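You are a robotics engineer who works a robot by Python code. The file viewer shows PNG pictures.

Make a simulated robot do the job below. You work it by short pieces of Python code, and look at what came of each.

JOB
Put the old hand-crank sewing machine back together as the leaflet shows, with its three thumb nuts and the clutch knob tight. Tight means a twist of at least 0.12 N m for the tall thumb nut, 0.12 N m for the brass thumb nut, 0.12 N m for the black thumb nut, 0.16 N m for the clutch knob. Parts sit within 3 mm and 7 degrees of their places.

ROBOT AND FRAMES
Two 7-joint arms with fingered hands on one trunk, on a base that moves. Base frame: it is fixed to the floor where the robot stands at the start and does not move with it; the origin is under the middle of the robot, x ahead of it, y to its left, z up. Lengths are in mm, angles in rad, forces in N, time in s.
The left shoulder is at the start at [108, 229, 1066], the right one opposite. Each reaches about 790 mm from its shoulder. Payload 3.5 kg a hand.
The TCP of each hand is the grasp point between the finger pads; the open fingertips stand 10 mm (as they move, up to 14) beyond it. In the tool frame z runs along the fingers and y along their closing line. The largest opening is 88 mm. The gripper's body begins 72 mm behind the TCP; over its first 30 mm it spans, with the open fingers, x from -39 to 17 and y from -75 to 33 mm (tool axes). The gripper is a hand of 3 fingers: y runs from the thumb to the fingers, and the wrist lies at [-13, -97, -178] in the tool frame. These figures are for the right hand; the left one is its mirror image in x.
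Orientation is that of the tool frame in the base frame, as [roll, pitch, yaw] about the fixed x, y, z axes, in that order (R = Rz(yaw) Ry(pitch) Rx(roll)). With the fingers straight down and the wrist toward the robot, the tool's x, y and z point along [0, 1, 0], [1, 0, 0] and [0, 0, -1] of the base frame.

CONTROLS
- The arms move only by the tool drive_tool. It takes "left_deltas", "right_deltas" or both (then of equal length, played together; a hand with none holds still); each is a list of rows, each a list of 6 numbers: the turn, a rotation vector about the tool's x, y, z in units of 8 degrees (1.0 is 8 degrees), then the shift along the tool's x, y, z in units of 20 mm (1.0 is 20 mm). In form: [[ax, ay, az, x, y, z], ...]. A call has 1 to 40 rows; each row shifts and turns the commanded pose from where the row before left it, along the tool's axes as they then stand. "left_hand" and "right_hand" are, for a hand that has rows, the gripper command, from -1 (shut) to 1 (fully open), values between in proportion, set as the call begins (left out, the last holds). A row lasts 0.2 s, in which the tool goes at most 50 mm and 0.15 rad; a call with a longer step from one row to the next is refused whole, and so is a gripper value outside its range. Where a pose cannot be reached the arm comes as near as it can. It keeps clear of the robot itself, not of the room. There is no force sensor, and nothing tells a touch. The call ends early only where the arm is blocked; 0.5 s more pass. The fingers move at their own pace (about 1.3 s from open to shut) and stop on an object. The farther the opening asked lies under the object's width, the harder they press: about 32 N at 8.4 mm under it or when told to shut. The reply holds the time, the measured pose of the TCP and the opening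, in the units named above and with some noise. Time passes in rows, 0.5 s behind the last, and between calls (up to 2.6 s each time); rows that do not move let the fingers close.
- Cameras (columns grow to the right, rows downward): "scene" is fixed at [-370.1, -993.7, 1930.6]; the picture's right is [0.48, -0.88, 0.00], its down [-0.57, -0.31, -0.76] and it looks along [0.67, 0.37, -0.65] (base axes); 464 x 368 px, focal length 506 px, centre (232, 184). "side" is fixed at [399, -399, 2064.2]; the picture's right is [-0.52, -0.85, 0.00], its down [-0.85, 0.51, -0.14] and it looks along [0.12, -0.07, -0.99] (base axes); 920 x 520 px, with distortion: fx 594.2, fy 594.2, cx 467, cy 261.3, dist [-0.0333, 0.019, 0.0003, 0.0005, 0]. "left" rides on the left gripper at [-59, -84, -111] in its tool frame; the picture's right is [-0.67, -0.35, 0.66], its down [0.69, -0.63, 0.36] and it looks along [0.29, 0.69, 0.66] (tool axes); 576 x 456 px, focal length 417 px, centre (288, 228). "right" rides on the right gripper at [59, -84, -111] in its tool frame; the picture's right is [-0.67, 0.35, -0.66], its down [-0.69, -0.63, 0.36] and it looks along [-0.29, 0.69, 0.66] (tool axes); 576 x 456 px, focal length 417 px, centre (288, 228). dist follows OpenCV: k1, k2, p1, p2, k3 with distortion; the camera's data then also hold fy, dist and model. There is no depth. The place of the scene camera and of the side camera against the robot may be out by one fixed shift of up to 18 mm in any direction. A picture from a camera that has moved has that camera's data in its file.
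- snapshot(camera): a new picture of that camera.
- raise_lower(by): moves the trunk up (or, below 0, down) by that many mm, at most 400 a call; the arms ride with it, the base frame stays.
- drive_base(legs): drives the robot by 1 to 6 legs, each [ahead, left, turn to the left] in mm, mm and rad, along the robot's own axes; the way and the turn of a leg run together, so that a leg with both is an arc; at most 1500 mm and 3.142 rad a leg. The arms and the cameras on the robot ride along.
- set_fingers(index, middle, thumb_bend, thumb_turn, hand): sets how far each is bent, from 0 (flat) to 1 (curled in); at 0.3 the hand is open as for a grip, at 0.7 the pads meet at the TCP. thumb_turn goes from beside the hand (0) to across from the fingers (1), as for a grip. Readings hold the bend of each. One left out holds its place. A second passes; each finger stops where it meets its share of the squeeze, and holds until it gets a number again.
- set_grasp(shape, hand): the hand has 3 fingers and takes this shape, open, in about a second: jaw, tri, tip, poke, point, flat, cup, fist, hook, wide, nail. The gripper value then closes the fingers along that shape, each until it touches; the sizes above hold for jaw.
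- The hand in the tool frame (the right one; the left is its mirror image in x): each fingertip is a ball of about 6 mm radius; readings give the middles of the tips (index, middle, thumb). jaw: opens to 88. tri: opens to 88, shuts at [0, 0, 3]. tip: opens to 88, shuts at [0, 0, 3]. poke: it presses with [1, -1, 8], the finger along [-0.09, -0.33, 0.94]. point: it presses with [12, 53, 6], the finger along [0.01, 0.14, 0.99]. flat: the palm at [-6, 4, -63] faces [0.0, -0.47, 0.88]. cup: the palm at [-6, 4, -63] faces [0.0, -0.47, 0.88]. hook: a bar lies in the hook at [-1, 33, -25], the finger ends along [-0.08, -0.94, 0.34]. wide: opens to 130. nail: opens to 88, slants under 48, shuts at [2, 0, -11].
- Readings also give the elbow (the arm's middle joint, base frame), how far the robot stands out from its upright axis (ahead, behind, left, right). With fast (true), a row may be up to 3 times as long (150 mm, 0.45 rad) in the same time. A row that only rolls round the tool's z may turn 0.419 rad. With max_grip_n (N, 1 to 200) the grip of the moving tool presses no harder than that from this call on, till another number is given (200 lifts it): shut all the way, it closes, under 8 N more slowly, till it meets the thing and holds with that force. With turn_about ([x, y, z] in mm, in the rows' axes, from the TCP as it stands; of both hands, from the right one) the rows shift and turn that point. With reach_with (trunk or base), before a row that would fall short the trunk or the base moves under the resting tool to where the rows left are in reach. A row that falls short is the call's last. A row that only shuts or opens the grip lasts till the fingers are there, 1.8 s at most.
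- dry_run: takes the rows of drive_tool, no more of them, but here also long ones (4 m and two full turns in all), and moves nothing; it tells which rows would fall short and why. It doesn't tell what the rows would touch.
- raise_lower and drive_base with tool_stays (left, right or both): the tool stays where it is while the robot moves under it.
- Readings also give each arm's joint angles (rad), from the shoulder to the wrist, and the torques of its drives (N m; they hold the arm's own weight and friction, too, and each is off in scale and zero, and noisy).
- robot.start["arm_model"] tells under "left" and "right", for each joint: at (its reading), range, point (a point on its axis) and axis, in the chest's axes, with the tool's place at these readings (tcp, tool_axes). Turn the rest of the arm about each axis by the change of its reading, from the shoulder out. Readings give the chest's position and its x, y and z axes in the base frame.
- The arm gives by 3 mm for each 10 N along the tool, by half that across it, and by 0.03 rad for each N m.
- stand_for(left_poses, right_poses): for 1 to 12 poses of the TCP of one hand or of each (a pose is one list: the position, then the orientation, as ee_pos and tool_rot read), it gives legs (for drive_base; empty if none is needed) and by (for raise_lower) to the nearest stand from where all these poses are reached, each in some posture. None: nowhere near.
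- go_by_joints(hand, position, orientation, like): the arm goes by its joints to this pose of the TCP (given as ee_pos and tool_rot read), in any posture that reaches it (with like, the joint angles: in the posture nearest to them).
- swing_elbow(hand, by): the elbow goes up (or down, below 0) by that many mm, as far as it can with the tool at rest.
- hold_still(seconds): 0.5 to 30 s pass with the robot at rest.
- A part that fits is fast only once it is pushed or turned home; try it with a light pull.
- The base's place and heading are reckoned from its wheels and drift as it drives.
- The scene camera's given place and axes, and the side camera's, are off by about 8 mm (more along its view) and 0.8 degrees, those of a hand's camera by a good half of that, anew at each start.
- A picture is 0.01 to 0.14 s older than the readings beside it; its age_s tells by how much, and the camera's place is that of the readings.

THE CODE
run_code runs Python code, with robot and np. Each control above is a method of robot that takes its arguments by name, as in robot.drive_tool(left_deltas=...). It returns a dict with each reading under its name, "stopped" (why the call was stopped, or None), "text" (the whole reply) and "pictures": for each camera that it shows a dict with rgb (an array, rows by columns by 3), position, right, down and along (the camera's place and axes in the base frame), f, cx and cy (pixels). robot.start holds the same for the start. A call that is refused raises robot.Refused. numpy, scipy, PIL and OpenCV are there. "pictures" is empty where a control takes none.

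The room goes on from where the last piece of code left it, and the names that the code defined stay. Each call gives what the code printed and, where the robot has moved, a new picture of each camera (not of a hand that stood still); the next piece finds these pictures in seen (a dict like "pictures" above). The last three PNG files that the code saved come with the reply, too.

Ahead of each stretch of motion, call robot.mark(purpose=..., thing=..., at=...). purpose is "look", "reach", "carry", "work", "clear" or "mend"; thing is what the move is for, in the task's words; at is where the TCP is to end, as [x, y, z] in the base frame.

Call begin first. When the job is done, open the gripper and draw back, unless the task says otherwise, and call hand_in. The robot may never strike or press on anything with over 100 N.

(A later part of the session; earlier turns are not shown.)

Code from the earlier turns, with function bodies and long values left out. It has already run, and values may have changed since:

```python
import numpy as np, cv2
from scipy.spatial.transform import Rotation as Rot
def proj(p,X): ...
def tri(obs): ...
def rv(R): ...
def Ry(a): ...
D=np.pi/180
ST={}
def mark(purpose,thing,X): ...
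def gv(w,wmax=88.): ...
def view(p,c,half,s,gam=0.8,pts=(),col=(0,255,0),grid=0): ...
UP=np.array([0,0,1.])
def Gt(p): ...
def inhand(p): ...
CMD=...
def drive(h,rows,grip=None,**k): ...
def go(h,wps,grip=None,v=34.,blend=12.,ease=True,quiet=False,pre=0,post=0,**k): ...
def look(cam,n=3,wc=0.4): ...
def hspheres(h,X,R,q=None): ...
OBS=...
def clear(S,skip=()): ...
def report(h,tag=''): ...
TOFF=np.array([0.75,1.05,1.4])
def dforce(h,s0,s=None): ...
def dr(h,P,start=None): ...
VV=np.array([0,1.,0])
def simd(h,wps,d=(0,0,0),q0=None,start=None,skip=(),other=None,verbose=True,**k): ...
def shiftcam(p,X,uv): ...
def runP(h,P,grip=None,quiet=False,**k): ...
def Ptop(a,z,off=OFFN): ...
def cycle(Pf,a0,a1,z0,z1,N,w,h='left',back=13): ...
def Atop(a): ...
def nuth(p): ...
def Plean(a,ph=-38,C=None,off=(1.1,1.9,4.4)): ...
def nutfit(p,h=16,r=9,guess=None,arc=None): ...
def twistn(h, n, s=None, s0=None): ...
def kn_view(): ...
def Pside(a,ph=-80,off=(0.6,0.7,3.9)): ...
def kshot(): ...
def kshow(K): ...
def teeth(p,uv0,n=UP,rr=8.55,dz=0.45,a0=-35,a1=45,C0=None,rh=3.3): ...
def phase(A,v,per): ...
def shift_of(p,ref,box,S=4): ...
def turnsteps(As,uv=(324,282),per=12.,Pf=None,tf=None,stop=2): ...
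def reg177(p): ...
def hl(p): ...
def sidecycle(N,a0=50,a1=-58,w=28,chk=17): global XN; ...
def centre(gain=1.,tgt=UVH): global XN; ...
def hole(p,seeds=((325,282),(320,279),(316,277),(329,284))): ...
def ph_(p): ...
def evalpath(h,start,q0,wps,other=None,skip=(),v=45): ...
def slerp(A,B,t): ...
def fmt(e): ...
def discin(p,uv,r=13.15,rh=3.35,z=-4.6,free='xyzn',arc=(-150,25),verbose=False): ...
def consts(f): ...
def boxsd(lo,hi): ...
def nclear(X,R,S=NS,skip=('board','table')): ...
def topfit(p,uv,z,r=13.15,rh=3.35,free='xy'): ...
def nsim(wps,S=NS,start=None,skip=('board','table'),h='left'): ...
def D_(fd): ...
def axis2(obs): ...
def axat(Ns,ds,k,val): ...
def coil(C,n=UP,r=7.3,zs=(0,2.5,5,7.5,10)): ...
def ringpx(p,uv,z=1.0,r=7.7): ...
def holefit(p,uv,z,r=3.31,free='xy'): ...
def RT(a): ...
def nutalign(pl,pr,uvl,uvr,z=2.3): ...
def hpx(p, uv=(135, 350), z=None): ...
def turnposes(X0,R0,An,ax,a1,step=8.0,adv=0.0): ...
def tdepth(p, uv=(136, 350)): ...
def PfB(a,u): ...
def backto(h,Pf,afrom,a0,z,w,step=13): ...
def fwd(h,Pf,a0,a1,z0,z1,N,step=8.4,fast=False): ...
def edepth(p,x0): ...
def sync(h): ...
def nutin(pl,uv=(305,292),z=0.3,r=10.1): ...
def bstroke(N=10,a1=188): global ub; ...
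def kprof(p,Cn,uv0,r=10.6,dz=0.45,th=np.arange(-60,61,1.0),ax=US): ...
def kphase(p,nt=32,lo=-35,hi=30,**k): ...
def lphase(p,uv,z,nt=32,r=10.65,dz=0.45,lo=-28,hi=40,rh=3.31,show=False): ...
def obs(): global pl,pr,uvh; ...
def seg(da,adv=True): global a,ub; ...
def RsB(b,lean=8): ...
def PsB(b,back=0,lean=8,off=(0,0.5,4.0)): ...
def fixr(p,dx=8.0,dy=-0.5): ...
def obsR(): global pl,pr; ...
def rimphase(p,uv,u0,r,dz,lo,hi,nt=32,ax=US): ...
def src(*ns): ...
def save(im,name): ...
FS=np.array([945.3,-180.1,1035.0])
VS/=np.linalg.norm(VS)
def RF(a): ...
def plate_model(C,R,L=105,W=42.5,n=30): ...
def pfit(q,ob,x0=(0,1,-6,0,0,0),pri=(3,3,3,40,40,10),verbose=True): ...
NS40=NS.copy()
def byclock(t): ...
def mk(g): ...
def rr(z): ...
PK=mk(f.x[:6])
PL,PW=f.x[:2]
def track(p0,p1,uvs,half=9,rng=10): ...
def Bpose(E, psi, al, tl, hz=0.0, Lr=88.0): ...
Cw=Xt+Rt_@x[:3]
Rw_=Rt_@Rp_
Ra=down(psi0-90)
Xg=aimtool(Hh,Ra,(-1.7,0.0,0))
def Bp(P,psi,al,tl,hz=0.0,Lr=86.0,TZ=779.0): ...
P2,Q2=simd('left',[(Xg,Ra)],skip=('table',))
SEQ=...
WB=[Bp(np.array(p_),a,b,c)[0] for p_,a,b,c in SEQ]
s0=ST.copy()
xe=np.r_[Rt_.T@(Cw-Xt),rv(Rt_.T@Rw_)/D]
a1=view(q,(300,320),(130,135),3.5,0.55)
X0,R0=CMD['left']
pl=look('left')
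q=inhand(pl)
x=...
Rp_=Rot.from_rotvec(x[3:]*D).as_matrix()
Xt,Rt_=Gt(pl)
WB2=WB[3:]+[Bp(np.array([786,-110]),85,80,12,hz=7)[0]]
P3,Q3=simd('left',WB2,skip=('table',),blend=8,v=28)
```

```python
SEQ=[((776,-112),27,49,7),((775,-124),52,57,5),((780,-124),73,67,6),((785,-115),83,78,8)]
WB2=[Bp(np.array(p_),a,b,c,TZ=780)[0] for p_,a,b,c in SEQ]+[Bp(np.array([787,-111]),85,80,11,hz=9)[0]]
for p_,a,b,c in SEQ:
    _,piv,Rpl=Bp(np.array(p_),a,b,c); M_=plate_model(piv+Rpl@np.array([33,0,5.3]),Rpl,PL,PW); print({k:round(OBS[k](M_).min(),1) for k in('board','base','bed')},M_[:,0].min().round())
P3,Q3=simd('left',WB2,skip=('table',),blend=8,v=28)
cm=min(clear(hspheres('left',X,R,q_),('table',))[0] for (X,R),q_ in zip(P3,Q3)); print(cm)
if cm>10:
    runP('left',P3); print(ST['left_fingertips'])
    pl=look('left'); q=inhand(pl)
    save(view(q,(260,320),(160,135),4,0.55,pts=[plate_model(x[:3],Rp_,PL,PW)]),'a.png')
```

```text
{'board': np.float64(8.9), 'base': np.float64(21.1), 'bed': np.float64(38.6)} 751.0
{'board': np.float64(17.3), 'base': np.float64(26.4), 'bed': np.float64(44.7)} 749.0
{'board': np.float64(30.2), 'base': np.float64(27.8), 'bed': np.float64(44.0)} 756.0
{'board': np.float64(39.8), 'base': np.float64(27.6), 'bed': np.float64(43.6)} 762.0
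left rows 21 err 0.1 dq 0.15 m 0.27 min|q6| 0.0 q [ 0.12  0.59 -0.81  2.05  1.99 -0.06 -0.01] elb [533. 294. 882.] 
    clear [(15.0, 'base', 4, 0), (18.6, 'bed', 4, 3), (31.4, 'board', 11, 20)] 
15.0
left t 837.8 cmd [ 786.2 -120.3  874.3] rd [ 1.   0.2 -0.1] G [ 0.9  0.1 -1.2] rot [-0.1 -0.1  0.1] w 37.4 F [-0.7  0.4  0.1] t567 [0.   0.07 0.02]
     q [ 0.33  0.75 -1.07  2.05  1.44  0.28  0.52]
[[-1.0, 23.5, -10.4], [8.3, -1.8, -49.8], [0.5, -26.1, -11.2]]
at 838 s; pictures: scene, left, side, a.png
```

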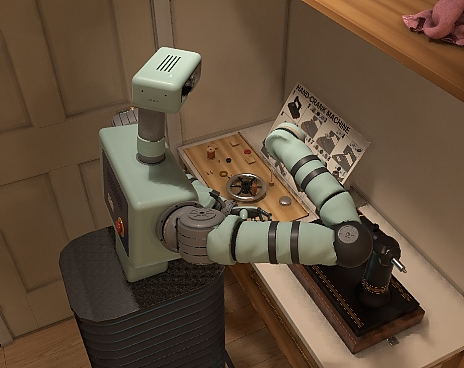

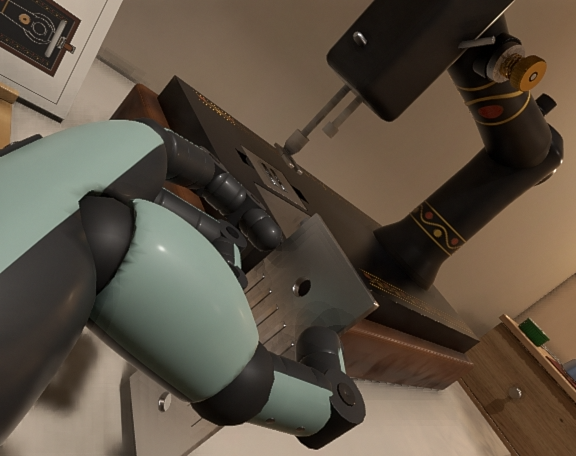

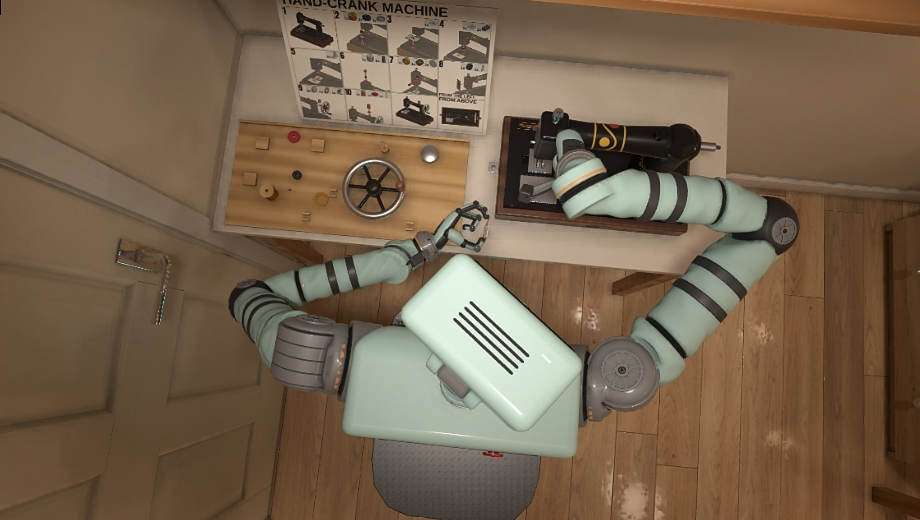

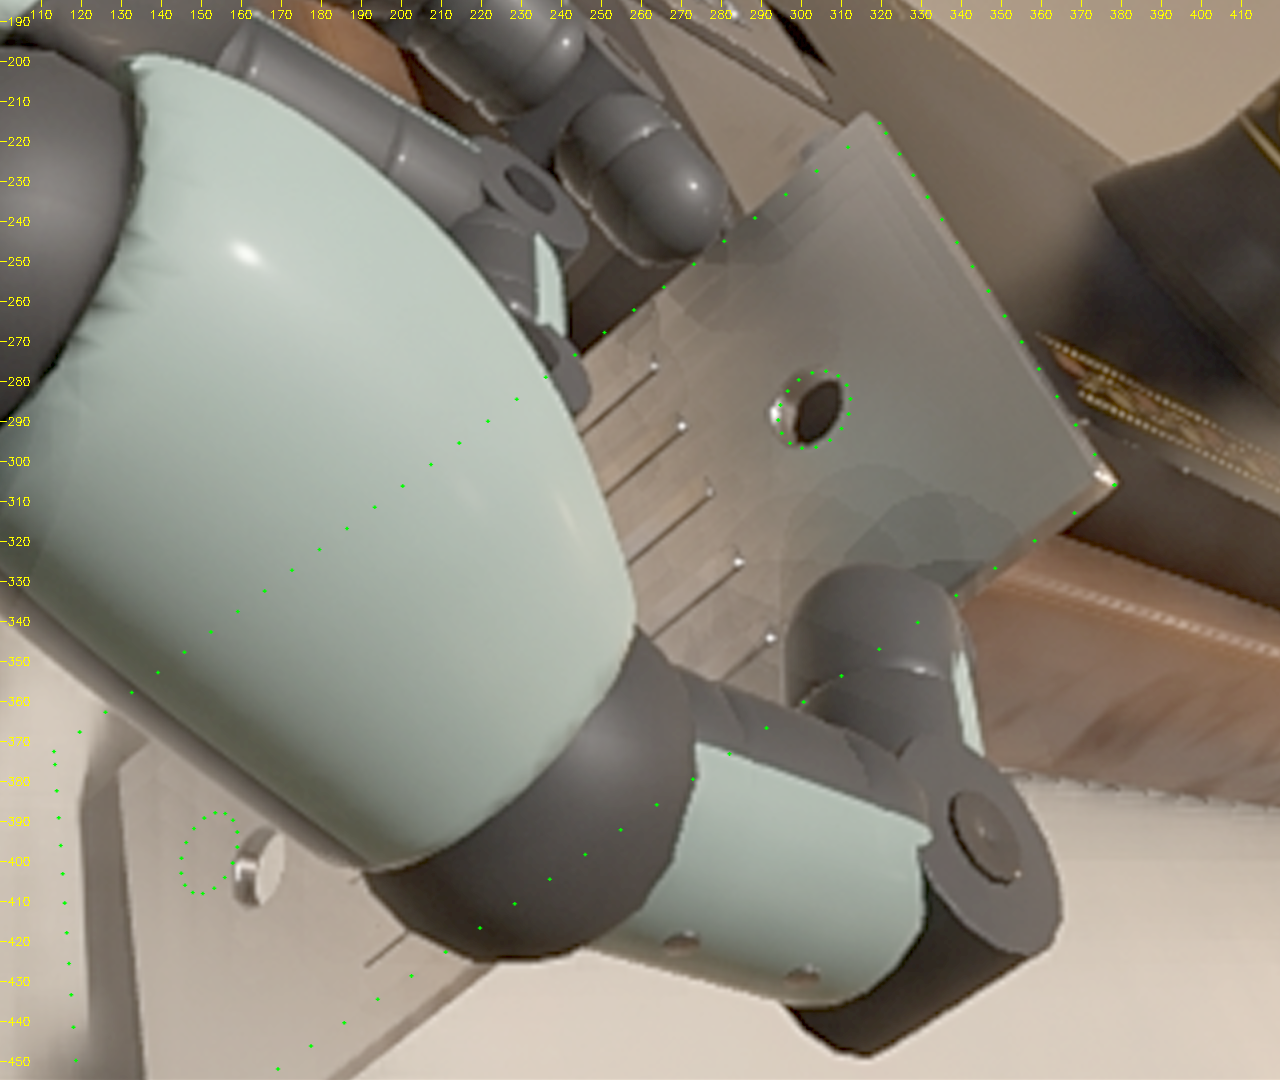

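```python
x=pfit(q,{'a':(317,212.7),'b':(376.5,305),'h':(302,287.3),'r2':(270,290.3),'r3':(277,306.7),'r4':(284.3,324.3),'r5':(292,343.3),'h2':(164.5,401.5),'d':(129.5,377)},x0=(33,0,-8,0,6,0),pri=(5,5,9,20,20,10))
Rp_=Rot.from_rotvec(x[3:]*D).as_matrix(); Xt,Rt_=Gt(pl); HT=x[:3]+Rp_@np.array(PK['h']); print('hole',HT,'plate axes',(Rt_@Rp_).round(3))
Mt=plate_model(x[:3],Rp_,PL,PW); R0=CMD['left'][1]
Rb=RF(-90)@Ry(-5*D)
Xp=FS+[0,20,0]-Rb@HT; print(Xp)
wc=[(np.array([800.,-118,925]),slerp(R0,Rb,0.3)),(np.array([880.,-130,1000]),Rb),(Xp+[-8,10,-2],Rb),(Xp,Rb)]
P3,Q3=simd('left',wc,skip=('table',),other=hspheres('right',*CMD['right']),blend=30,v=24)
print({k:round(min(OBS[k](X+Mt@R.T).min() for X,R in P3),1) for k in ('board','base','bed','head','fpin','pbar')})
print(dr('left',P3)['text'][:60])
```

```text
[32.82 -1.34 -9.06 -0.18  5.12  0.48] [ 0.1 -0.  -0.8 -0.   0.5  0.1 -0.1 -0.3 -0.2 -0.1 -0.   0.   0.4  0.3  0.1  0.1 -0.1 -0. ]
hole [-2.04 -1.63 -5.93] plate axes [[ 0.01  1.   -0.08]
 [ 0.07 -0.08 -0.99]
 [-1.    0.01 -0.07]]
[ 946.88 -166.2  1033.48]
left rows 13 err 0.1 dq 0.19 m 0.33 min|q6| 0.25 q [ 1.    0.75 -1.11  1.93  2.38  0.46  0.08] elb [ 757.  282. 1016.] 
    clear [(36.8, 'board', 11, 0), (3.8, 'fpin', 1, 12)] other 74
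{'board': np.float64(46.5), 'base': np.float64(24.2), 'bed': np.float64(33.8), 'head': np.float64(32.8), 'fpin': np.float64(14.5), 'pbar': np.float64(54.7)}
every row is in reach
left fingertips at the last pose, as n
at 838 s; pictures: scene, side
```

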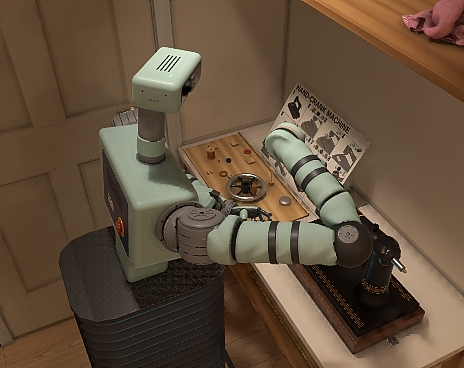

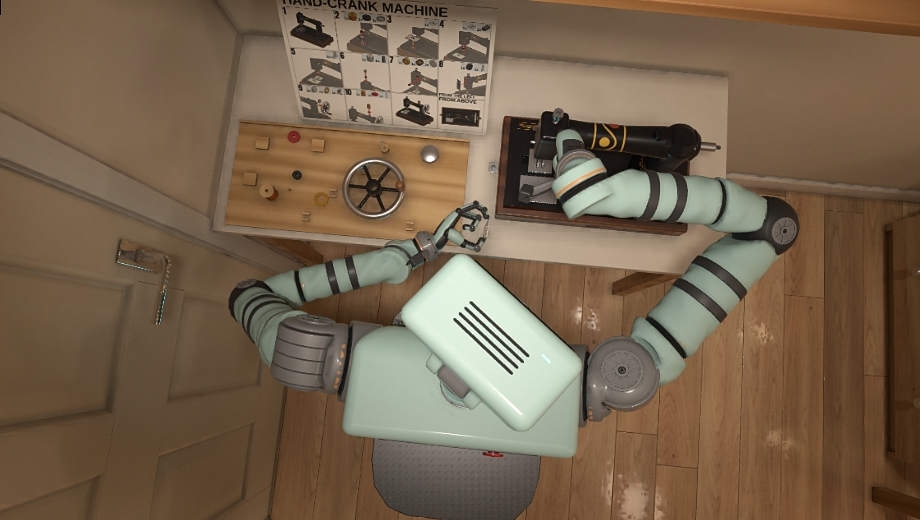

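```python
Xp=FS+[0,50,0]-Rb@HT
wc=[(np.array([800.,-118,925]),slerp(R0,Rb,0.3)),(np.array([875.,-122,1000]),Rb),(Xp,Rb)]
go('left',wc,blend=30,v=17); print(ST['left_fingertips'])
pl=look('left'); pr=look('right'); q=inhand(pl)
save(view(q,(290,320),(190,135),4,0.55,pts=[Mt]),'a.png')
save(view(pr,(140,160),(130,110),4.5,0.6),'b.png')
```

```text
left t 841.4 cmd [ 946.9 -136.2 1033.5] rd [ 1.8 -0.7 -1.7] G [ 2.3 -1.  -2. ] rot [-0.   0.4  0. ] w 37.4 F [ 1.3 -2.3 -1. ] t567 [-0.11  0.03  0.02]
     elb [ 738.  305. 1023.] q [ 0.96  0.84 -1.08  1.99  2.34  0.41  0.16]
[[-1.0, 23.5, -10.4], [8.3, -1.8, -49.8], [0.5, -26.1, -11.2]]
at 841 s; pictures: scene, left, side, a.png, b.png
```

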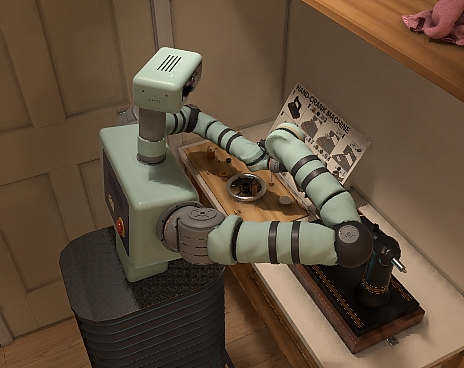

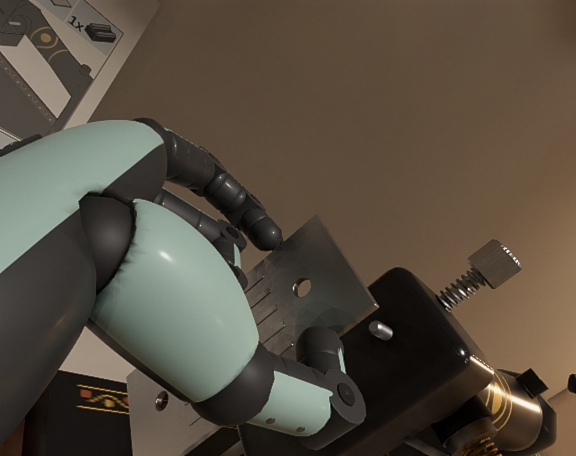

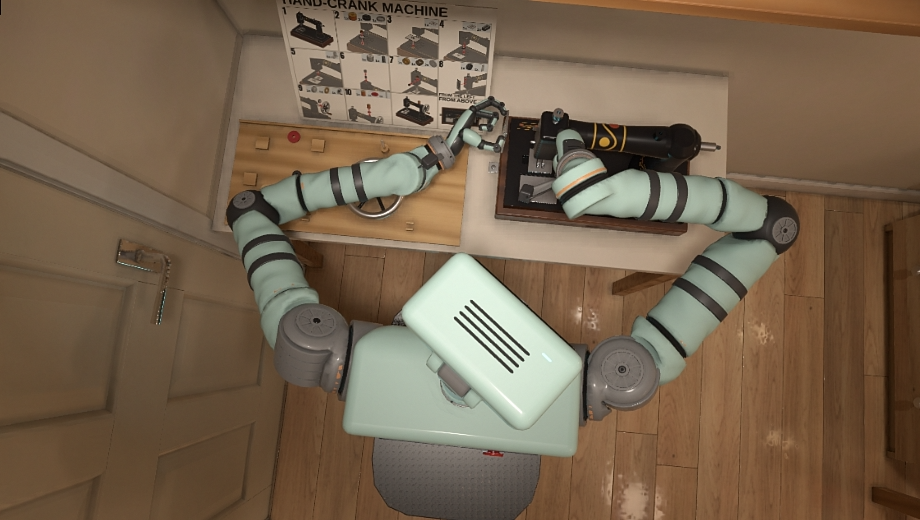

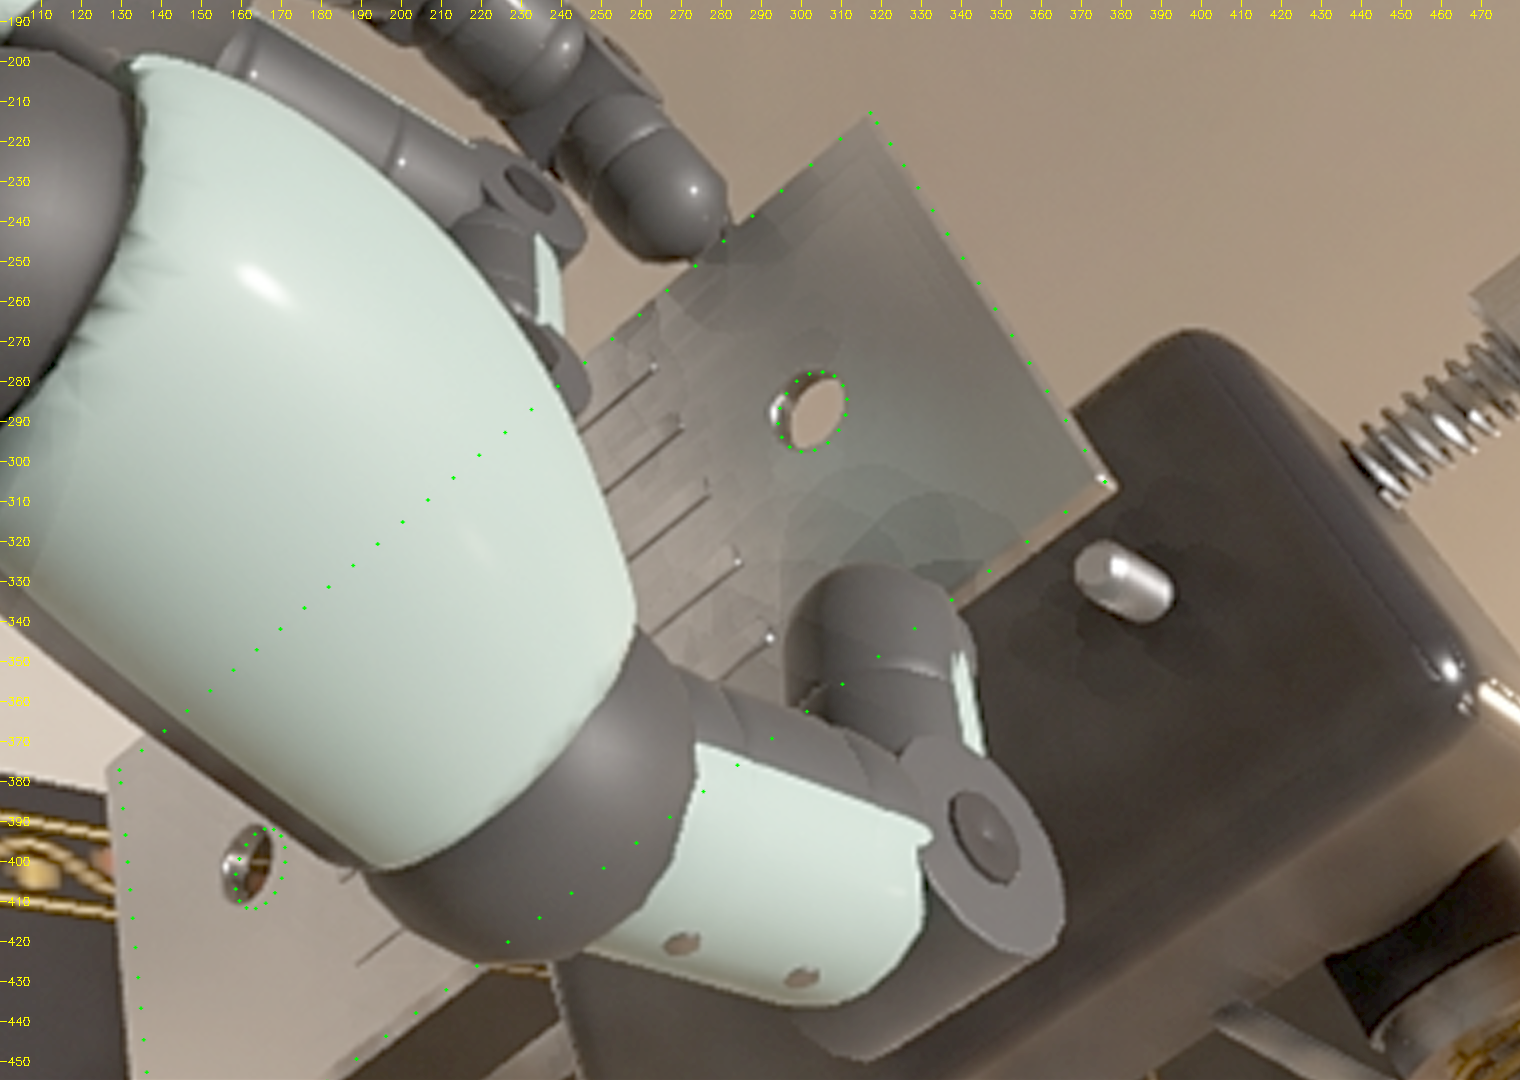

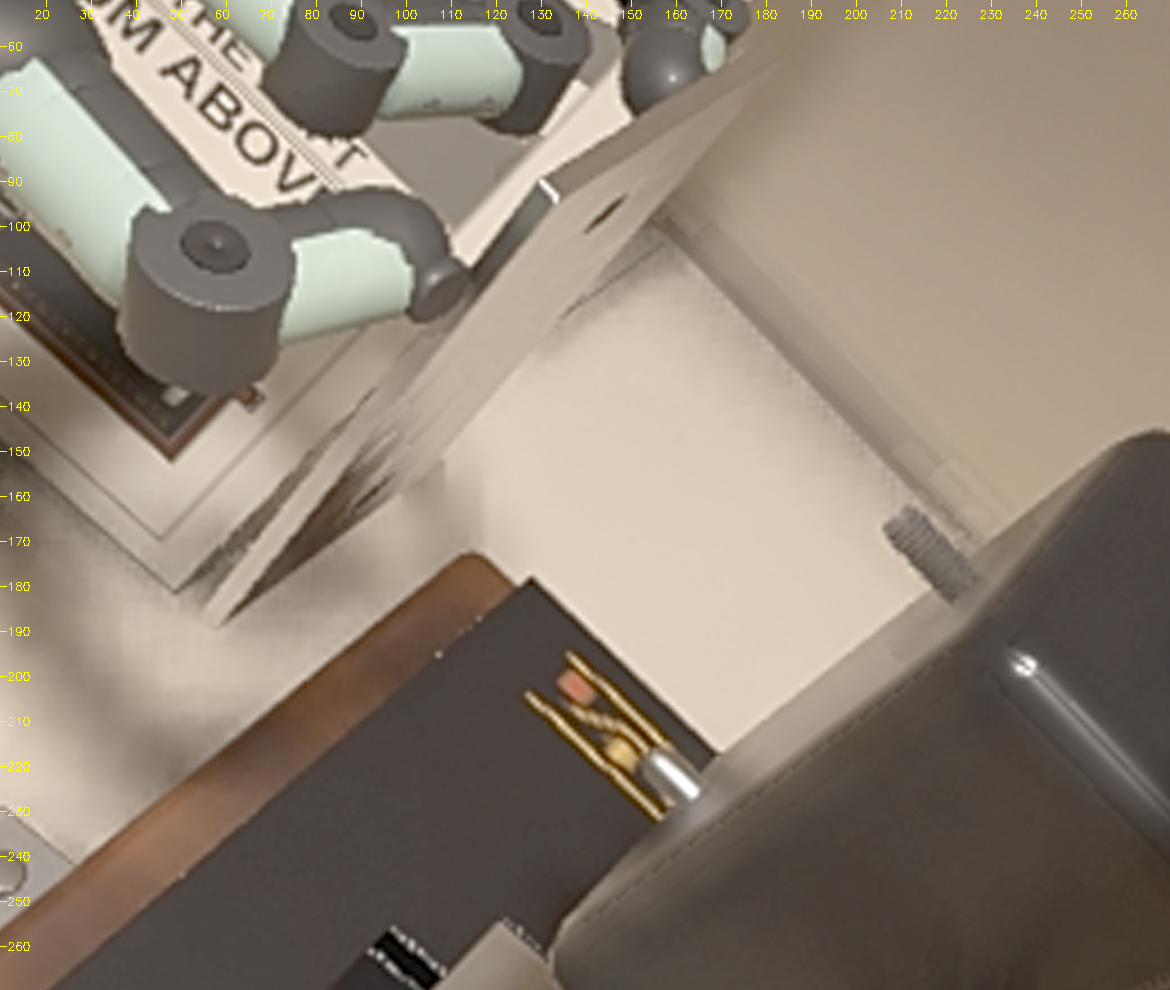

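```python
x=pfit(q,{'a':(317,212.9),'b':(376.5,305.3),'h':(301.8,287.3),'r2':(269.7,290.5),'r3':(276.7,306.8),'r4':(284,324.5),'r5':(291.8,343.3),'h2':(161.5,400.8),'d':(126.2,376.5)},x0=x,pri=(5,5,9,20,20,10))
Rp_=Rot.from_rotvec(x[3:]*D).as_matrix(); Xt,Rt_=Gt(pl); HT=x[:3]+Rp_@np.array(PK['h']); Mt=plate_model(x[:3],Rp_,PL,PW)
Rw_=Rt_@Rp_; Hw=Xt+Rt_@HT; Hb=Hw+3*Rw_[:,2]; print(HT,Hw,Hb,Rw_.round(3))
prf=fixr(pr); print(proj(prf,Hb),proj(prf,Hb+70*Rw_[:,0]),proj(prf,FS),proj(pl,FS))
save(np.hstack([view(pl,(378,328),22,14,0.55),view(pr,(144,97),22,14,0.8),view(pr,(214,170),22,14,0.8)]),'a.png')
```

```text
[32.82 -1.34 -9.66 -0.44  6.11  0.47] [ 0.3  0.1 -0.3  0.1  0.6  0.2 -0.3 -0.6 -0.3 -0.4 -0.1 -0.2  0.2  0.2  0.4  0.4 -0.2 -0.1]
[-1.98 -1.61 -5.93] [ 946.55 -130.61 1033.82] [ 946.55 -133.61 1033.76] [[ 0.    1.   -0.  ]
 [ 0.02 -0.   -1.  ]
 [-1.    0.   -0.02]]
[143.23  96.89] [ 95.68 158.17] [209.31 162.86] [373.86 326.21]
at 841 s; pictures: a.png
```

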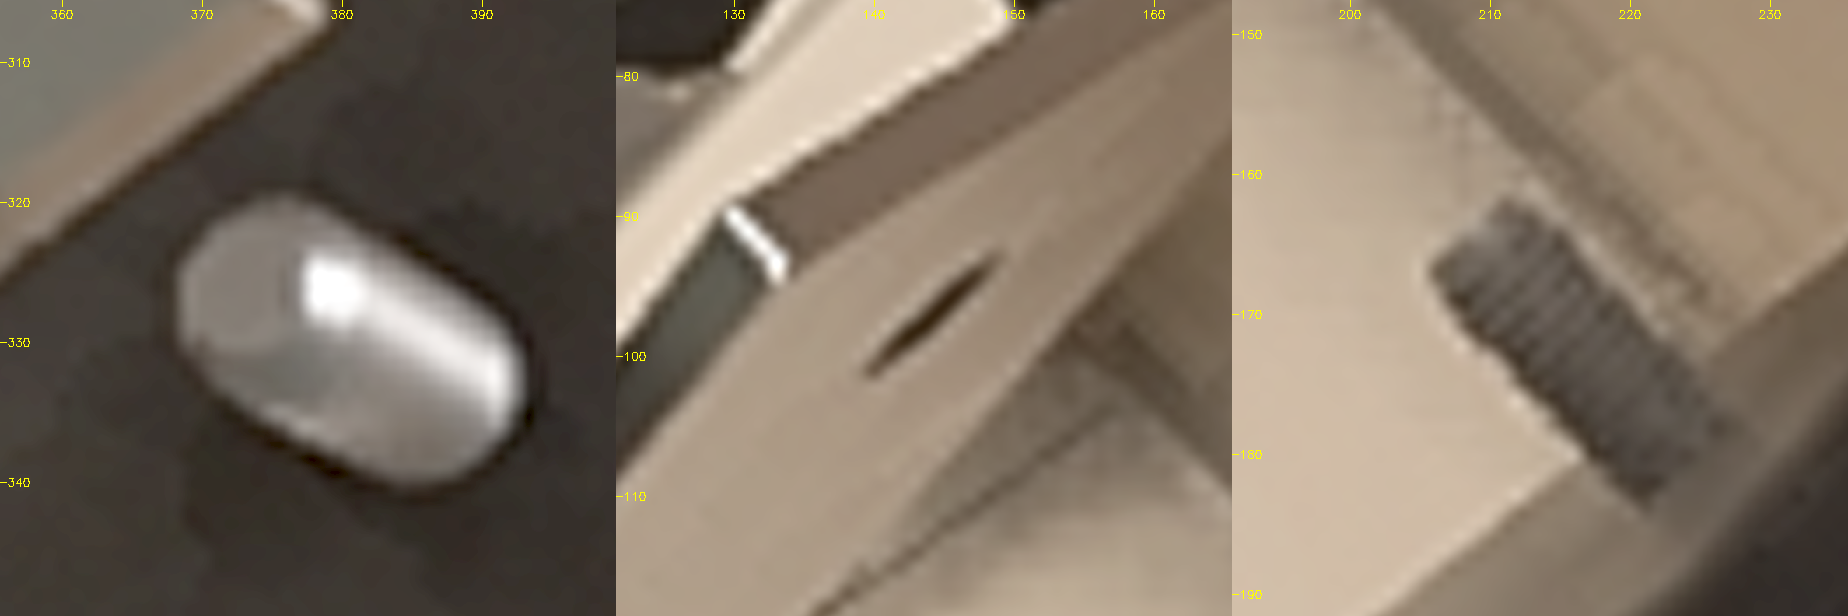

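```python
prs,e=shiftcam(prf,Hb,(144.2,97.1)); S_,res=tri([(pl,(373.2,325.3)),(prs,(208.9,164.3))]); print(e,S_,res)
dvec=S_+VS*2.5-Hb; print(dvec)
PLref,PRref=pl,pr
X0,R0=CMD['left']; Gd=Gt(pl)[0]-X0; print(Gd)
Xn=X0+dvec+Gd*0.5; print(Xn)
go('left',[(Xn+[0,8,0],R0),(Xn+[0,1.0,0],R0)],v=9,blend=4)
pl=look('left'); pr=look('right'); q=inhand(pl)
save(np.hstack([view(pl,(305,288),30,14,0.55),view(pr,(205,165),35,12,0.7)]),'a.png')
save(view(pr,(180,190),(90,75),6,0.6),'b.png')
```

```text
[-0.24  0.38 -0.15] [ 945.21 -180.   1034.59] [0.65 0.65]
[ -1.31 -43.89   0.83]
[ 1.22 -0.5  -1.12]
[ 946.18 -180.34 1033.75]
left t 843.1 cmd [ 946.2 -179.3 1033.7] rd [ 1.7 -0.6 -1. ] G [ 1.8  0.9 -1.5] rot [-0.   0.3  0.2] w 37.4 F [ 0.2 -0.2 -0.9] t567 [-0.1   0.01  0.03]
     elb [ 764.  272. 1024.] q [ 1.05  0.73 -1.16  1.93  2.36  0.52  0.09]
at 843 s; pictures: scene, left, side, a.png, b.png
```

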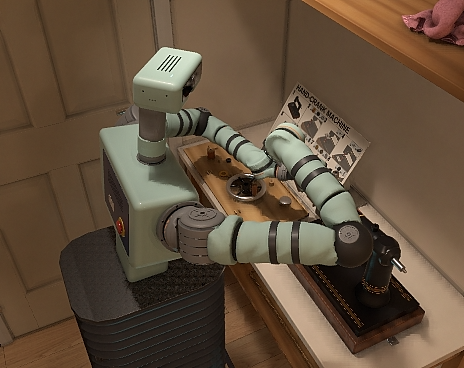

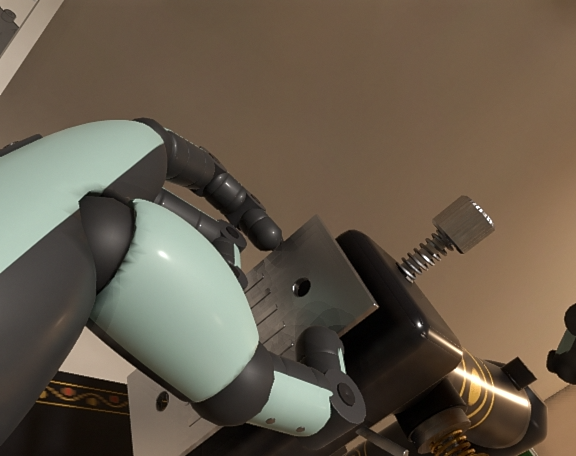

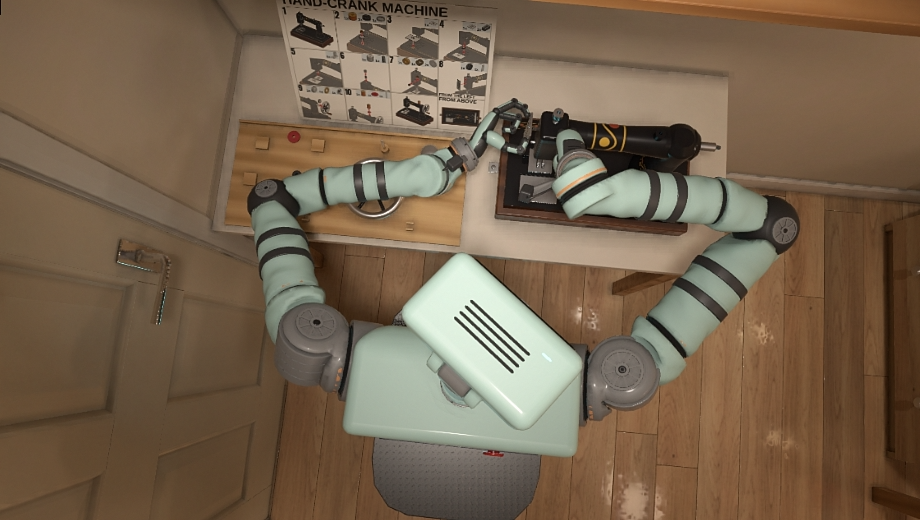

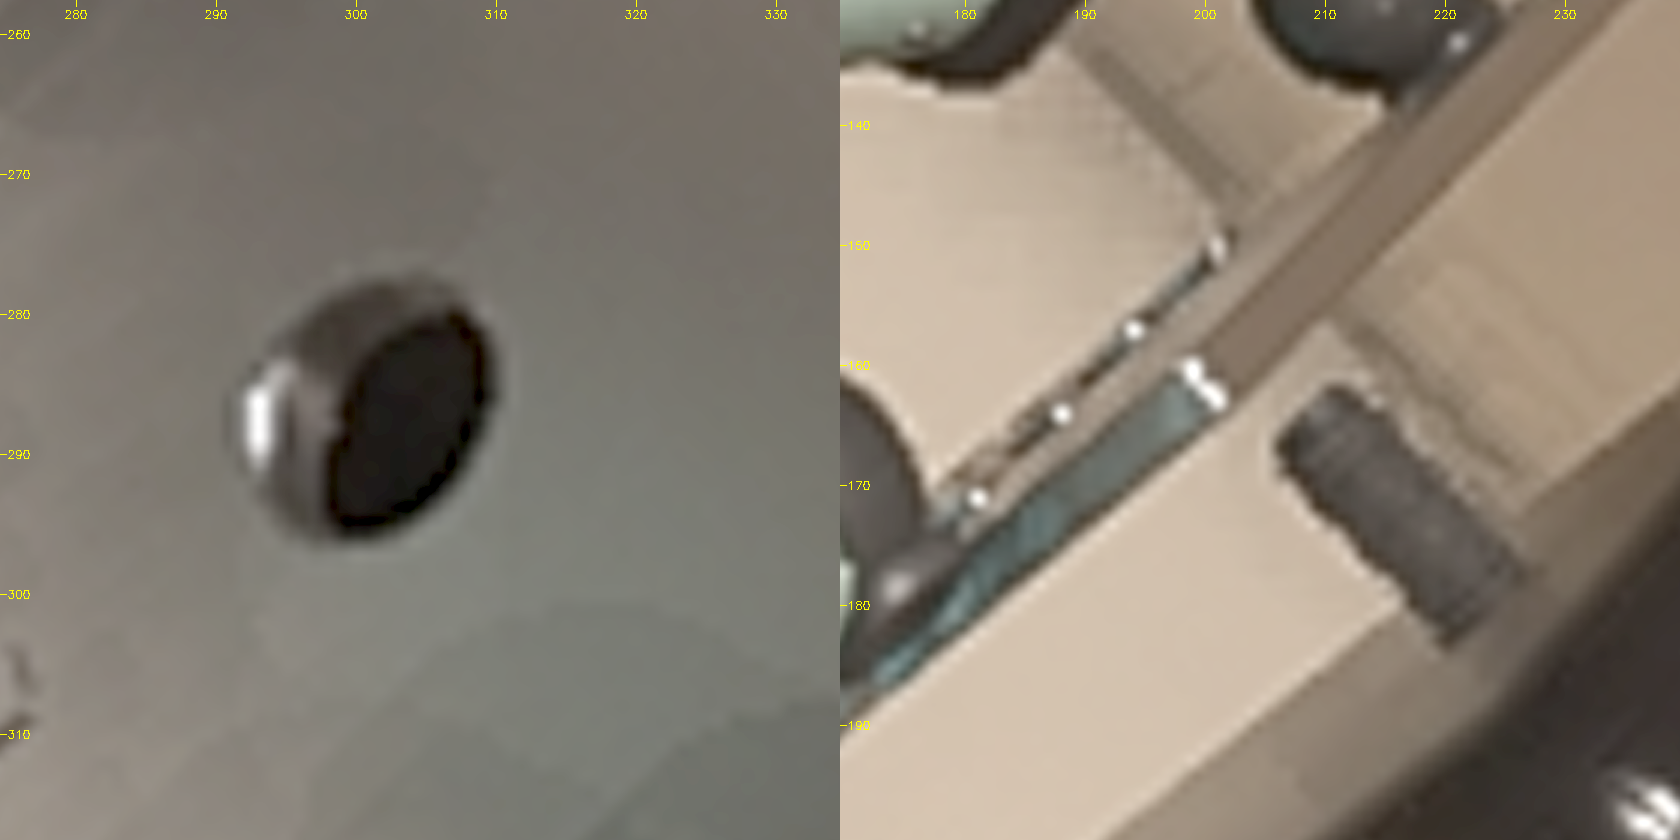

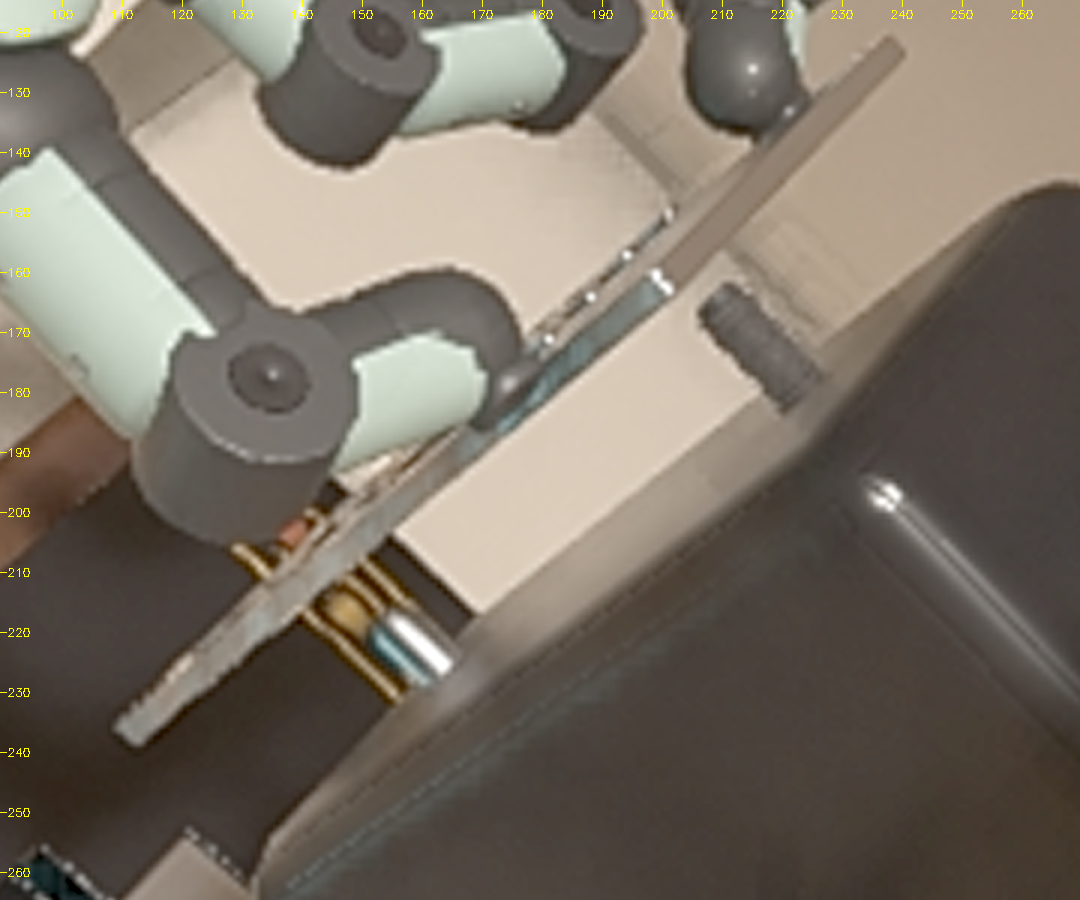

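```python
def warpto(p0,p1,P0,n):
    # picture p0 resampled into p1's view through the plane (P0,n)
    h,w=p1['rgb'].shape[:2]; uu,vv=np.meshgrid(np.arange(w),np.arange(h))
    d=((uu-p1['cx'])/p1['f'])[...,None]*p1['right']+((vv-p1['cy'])/p1['f'])[...,None]*p1['down']+p1['along']
    t=((np.array(P0,float)-p1['position'])@n)/(d@n); X=p1['position']+d*t[...,None]
    uv=proj(p0,X.reshape(-1,3)).reshape(h,w,2).astype(np.float32)
    return cv2.remap(p0['rgb'],uv[...,0],uv[...,1],cv2.INTER_CUBIC)
def resid(p0,p1,X,n=None,half=12,rng=7):
    X=np.array(X,float)
    if n is None: n=(p1['position']-X)/np.linalg.norm(p1['position']-X)
    w=warpto(p0,p1,X,n); c=proj(p1,X).ravel(); o=track({'rgb':w},p1,{'k':c},half,rng)['k']; return np.array(o[:2])-c,o[2],c
for nm,X,n in [('spring base',(953,-217,1060),None),('nut',(953,-217,1087),None),('face top rear',(974,-193,1053),VV),('guide pin',(908,-228,1000),UP)]:
    try: print(nm,resid(PLref,pl,X,n))
    except Exception as ex: print(nm,ex)
w=warpto(PLref,pl,(945,-193,1035),VV)
save(np.hstack([view({**pl,'rgb':w},(385,290),(90,90),5,0.55),view(pl,(385,290),(90,90),5,0.55)]),'a.png')
print(track(PRref,pr,{'stud':(214,170),'hl':(237,197),'pin':(158,222)},8,4))
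Xt,Rt_=Gt(pl); print('hole back',Xt+Rt_@(HT+3*Rp_[:,2]),'stud',S_)
for nm,p_,P_w in (('ref',PRref,Gt(PLref)),('now',pr,Gt(pl))):
    pq=fixr(p_); pq['position']=pq['position']+e
    print(nm,[proj(pq,P_w[0]+P_w[1]@(x[:3]+Rp_@(np.array(PK[k])+[0,0,zz]))).round(1).tolist() for k,zz in (('b',0),('b',3),('a',0),('a',3),('c',0),('c',3))],proj(pq,S_))
```

```text
spring base (array([-0.37,  0.37]), 0.97, array([403.87, 270.03]))
nut (array([-1.58, -1.44]), 0.94, array([458.68, 226.74]))
face top rear (array([1.39, 1.19]), 0.99, array([338.11, 223.31]))
guide pin (array([-7.35, -2.64]), 0.3, array([354.75, 461.44]))
{'stud': (np.float64(213.6), np.float64(169.6), 0.96), 'hl': (np.float64(237.0), np.float64(196.8), 0.99), 'pin': (np.float64(157.8), np.float64(221.8), 0.95)}
hole back [ 945.66 -176.17 1034.39] stud [ 945.21 -180.   1034.59]
ref [[127.1, 90.6], [132.3, 95.9], [179.5, 55.9], [183.8, 60.6], [58.6, 186.3], [62.6, 189.8]] [209.56 163.3 ]
now [[196.7, 160.2], [201.3, 164.8], [237.4, 118.1], [241.2, 122.3], [113.1, 233.5], [116.8, 236.6]] [209.42 163.17]
at 843 s; pictures: a.png
```

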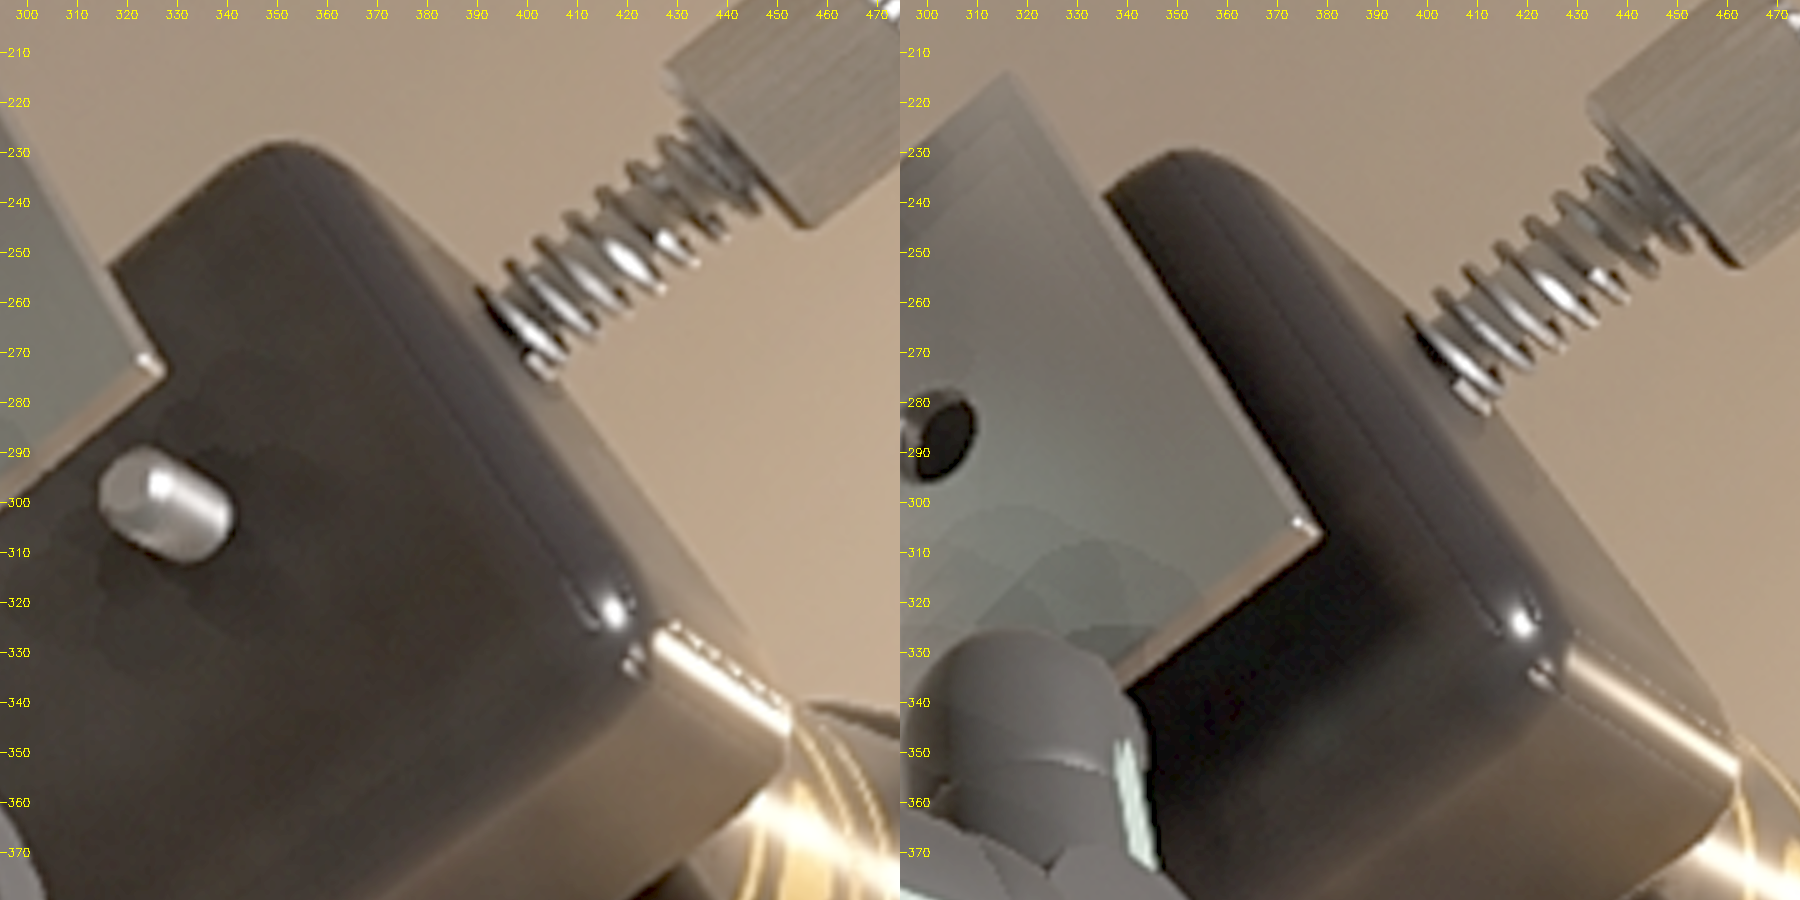

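```python
X0,R0=CMD['left']; s0=ST.copy(); c_=np.array([-0.6,0,0.3])
runP('left',[(X0+c_-VS*d_,R0) for d_ in (1.5,3.3,4.6,5.8)]); print(dforce('left',s0))
pl=look('left'); pr=look('right'); q=inhand(pl)
save(np.hstack([view(pl,(305,288),30,14,0.55),view(pr,(205,165),35,12,0.7)]),'a.png')
save(view(pr,(180,190),(90,75),6,0.6),'b.png')
```

```text
left t 844.3 cmd [ 945.5 -185.1 1034. ] rd [ 1.3  1.8 -1.5] G [ 1.5  1.4 -2.8] rot [0.  0.3 0.2] w 37.2 F [ 0.2 -0.1  0.1] t567 [-0.01 -0.04  0.01]
     q [ 1.04  0.71 -1.15  1.93  2.39  0.52  0.05]
[0.2 0.3 0.9]
at 844 s; pictures: scene, left, side, a.png, b.png
```

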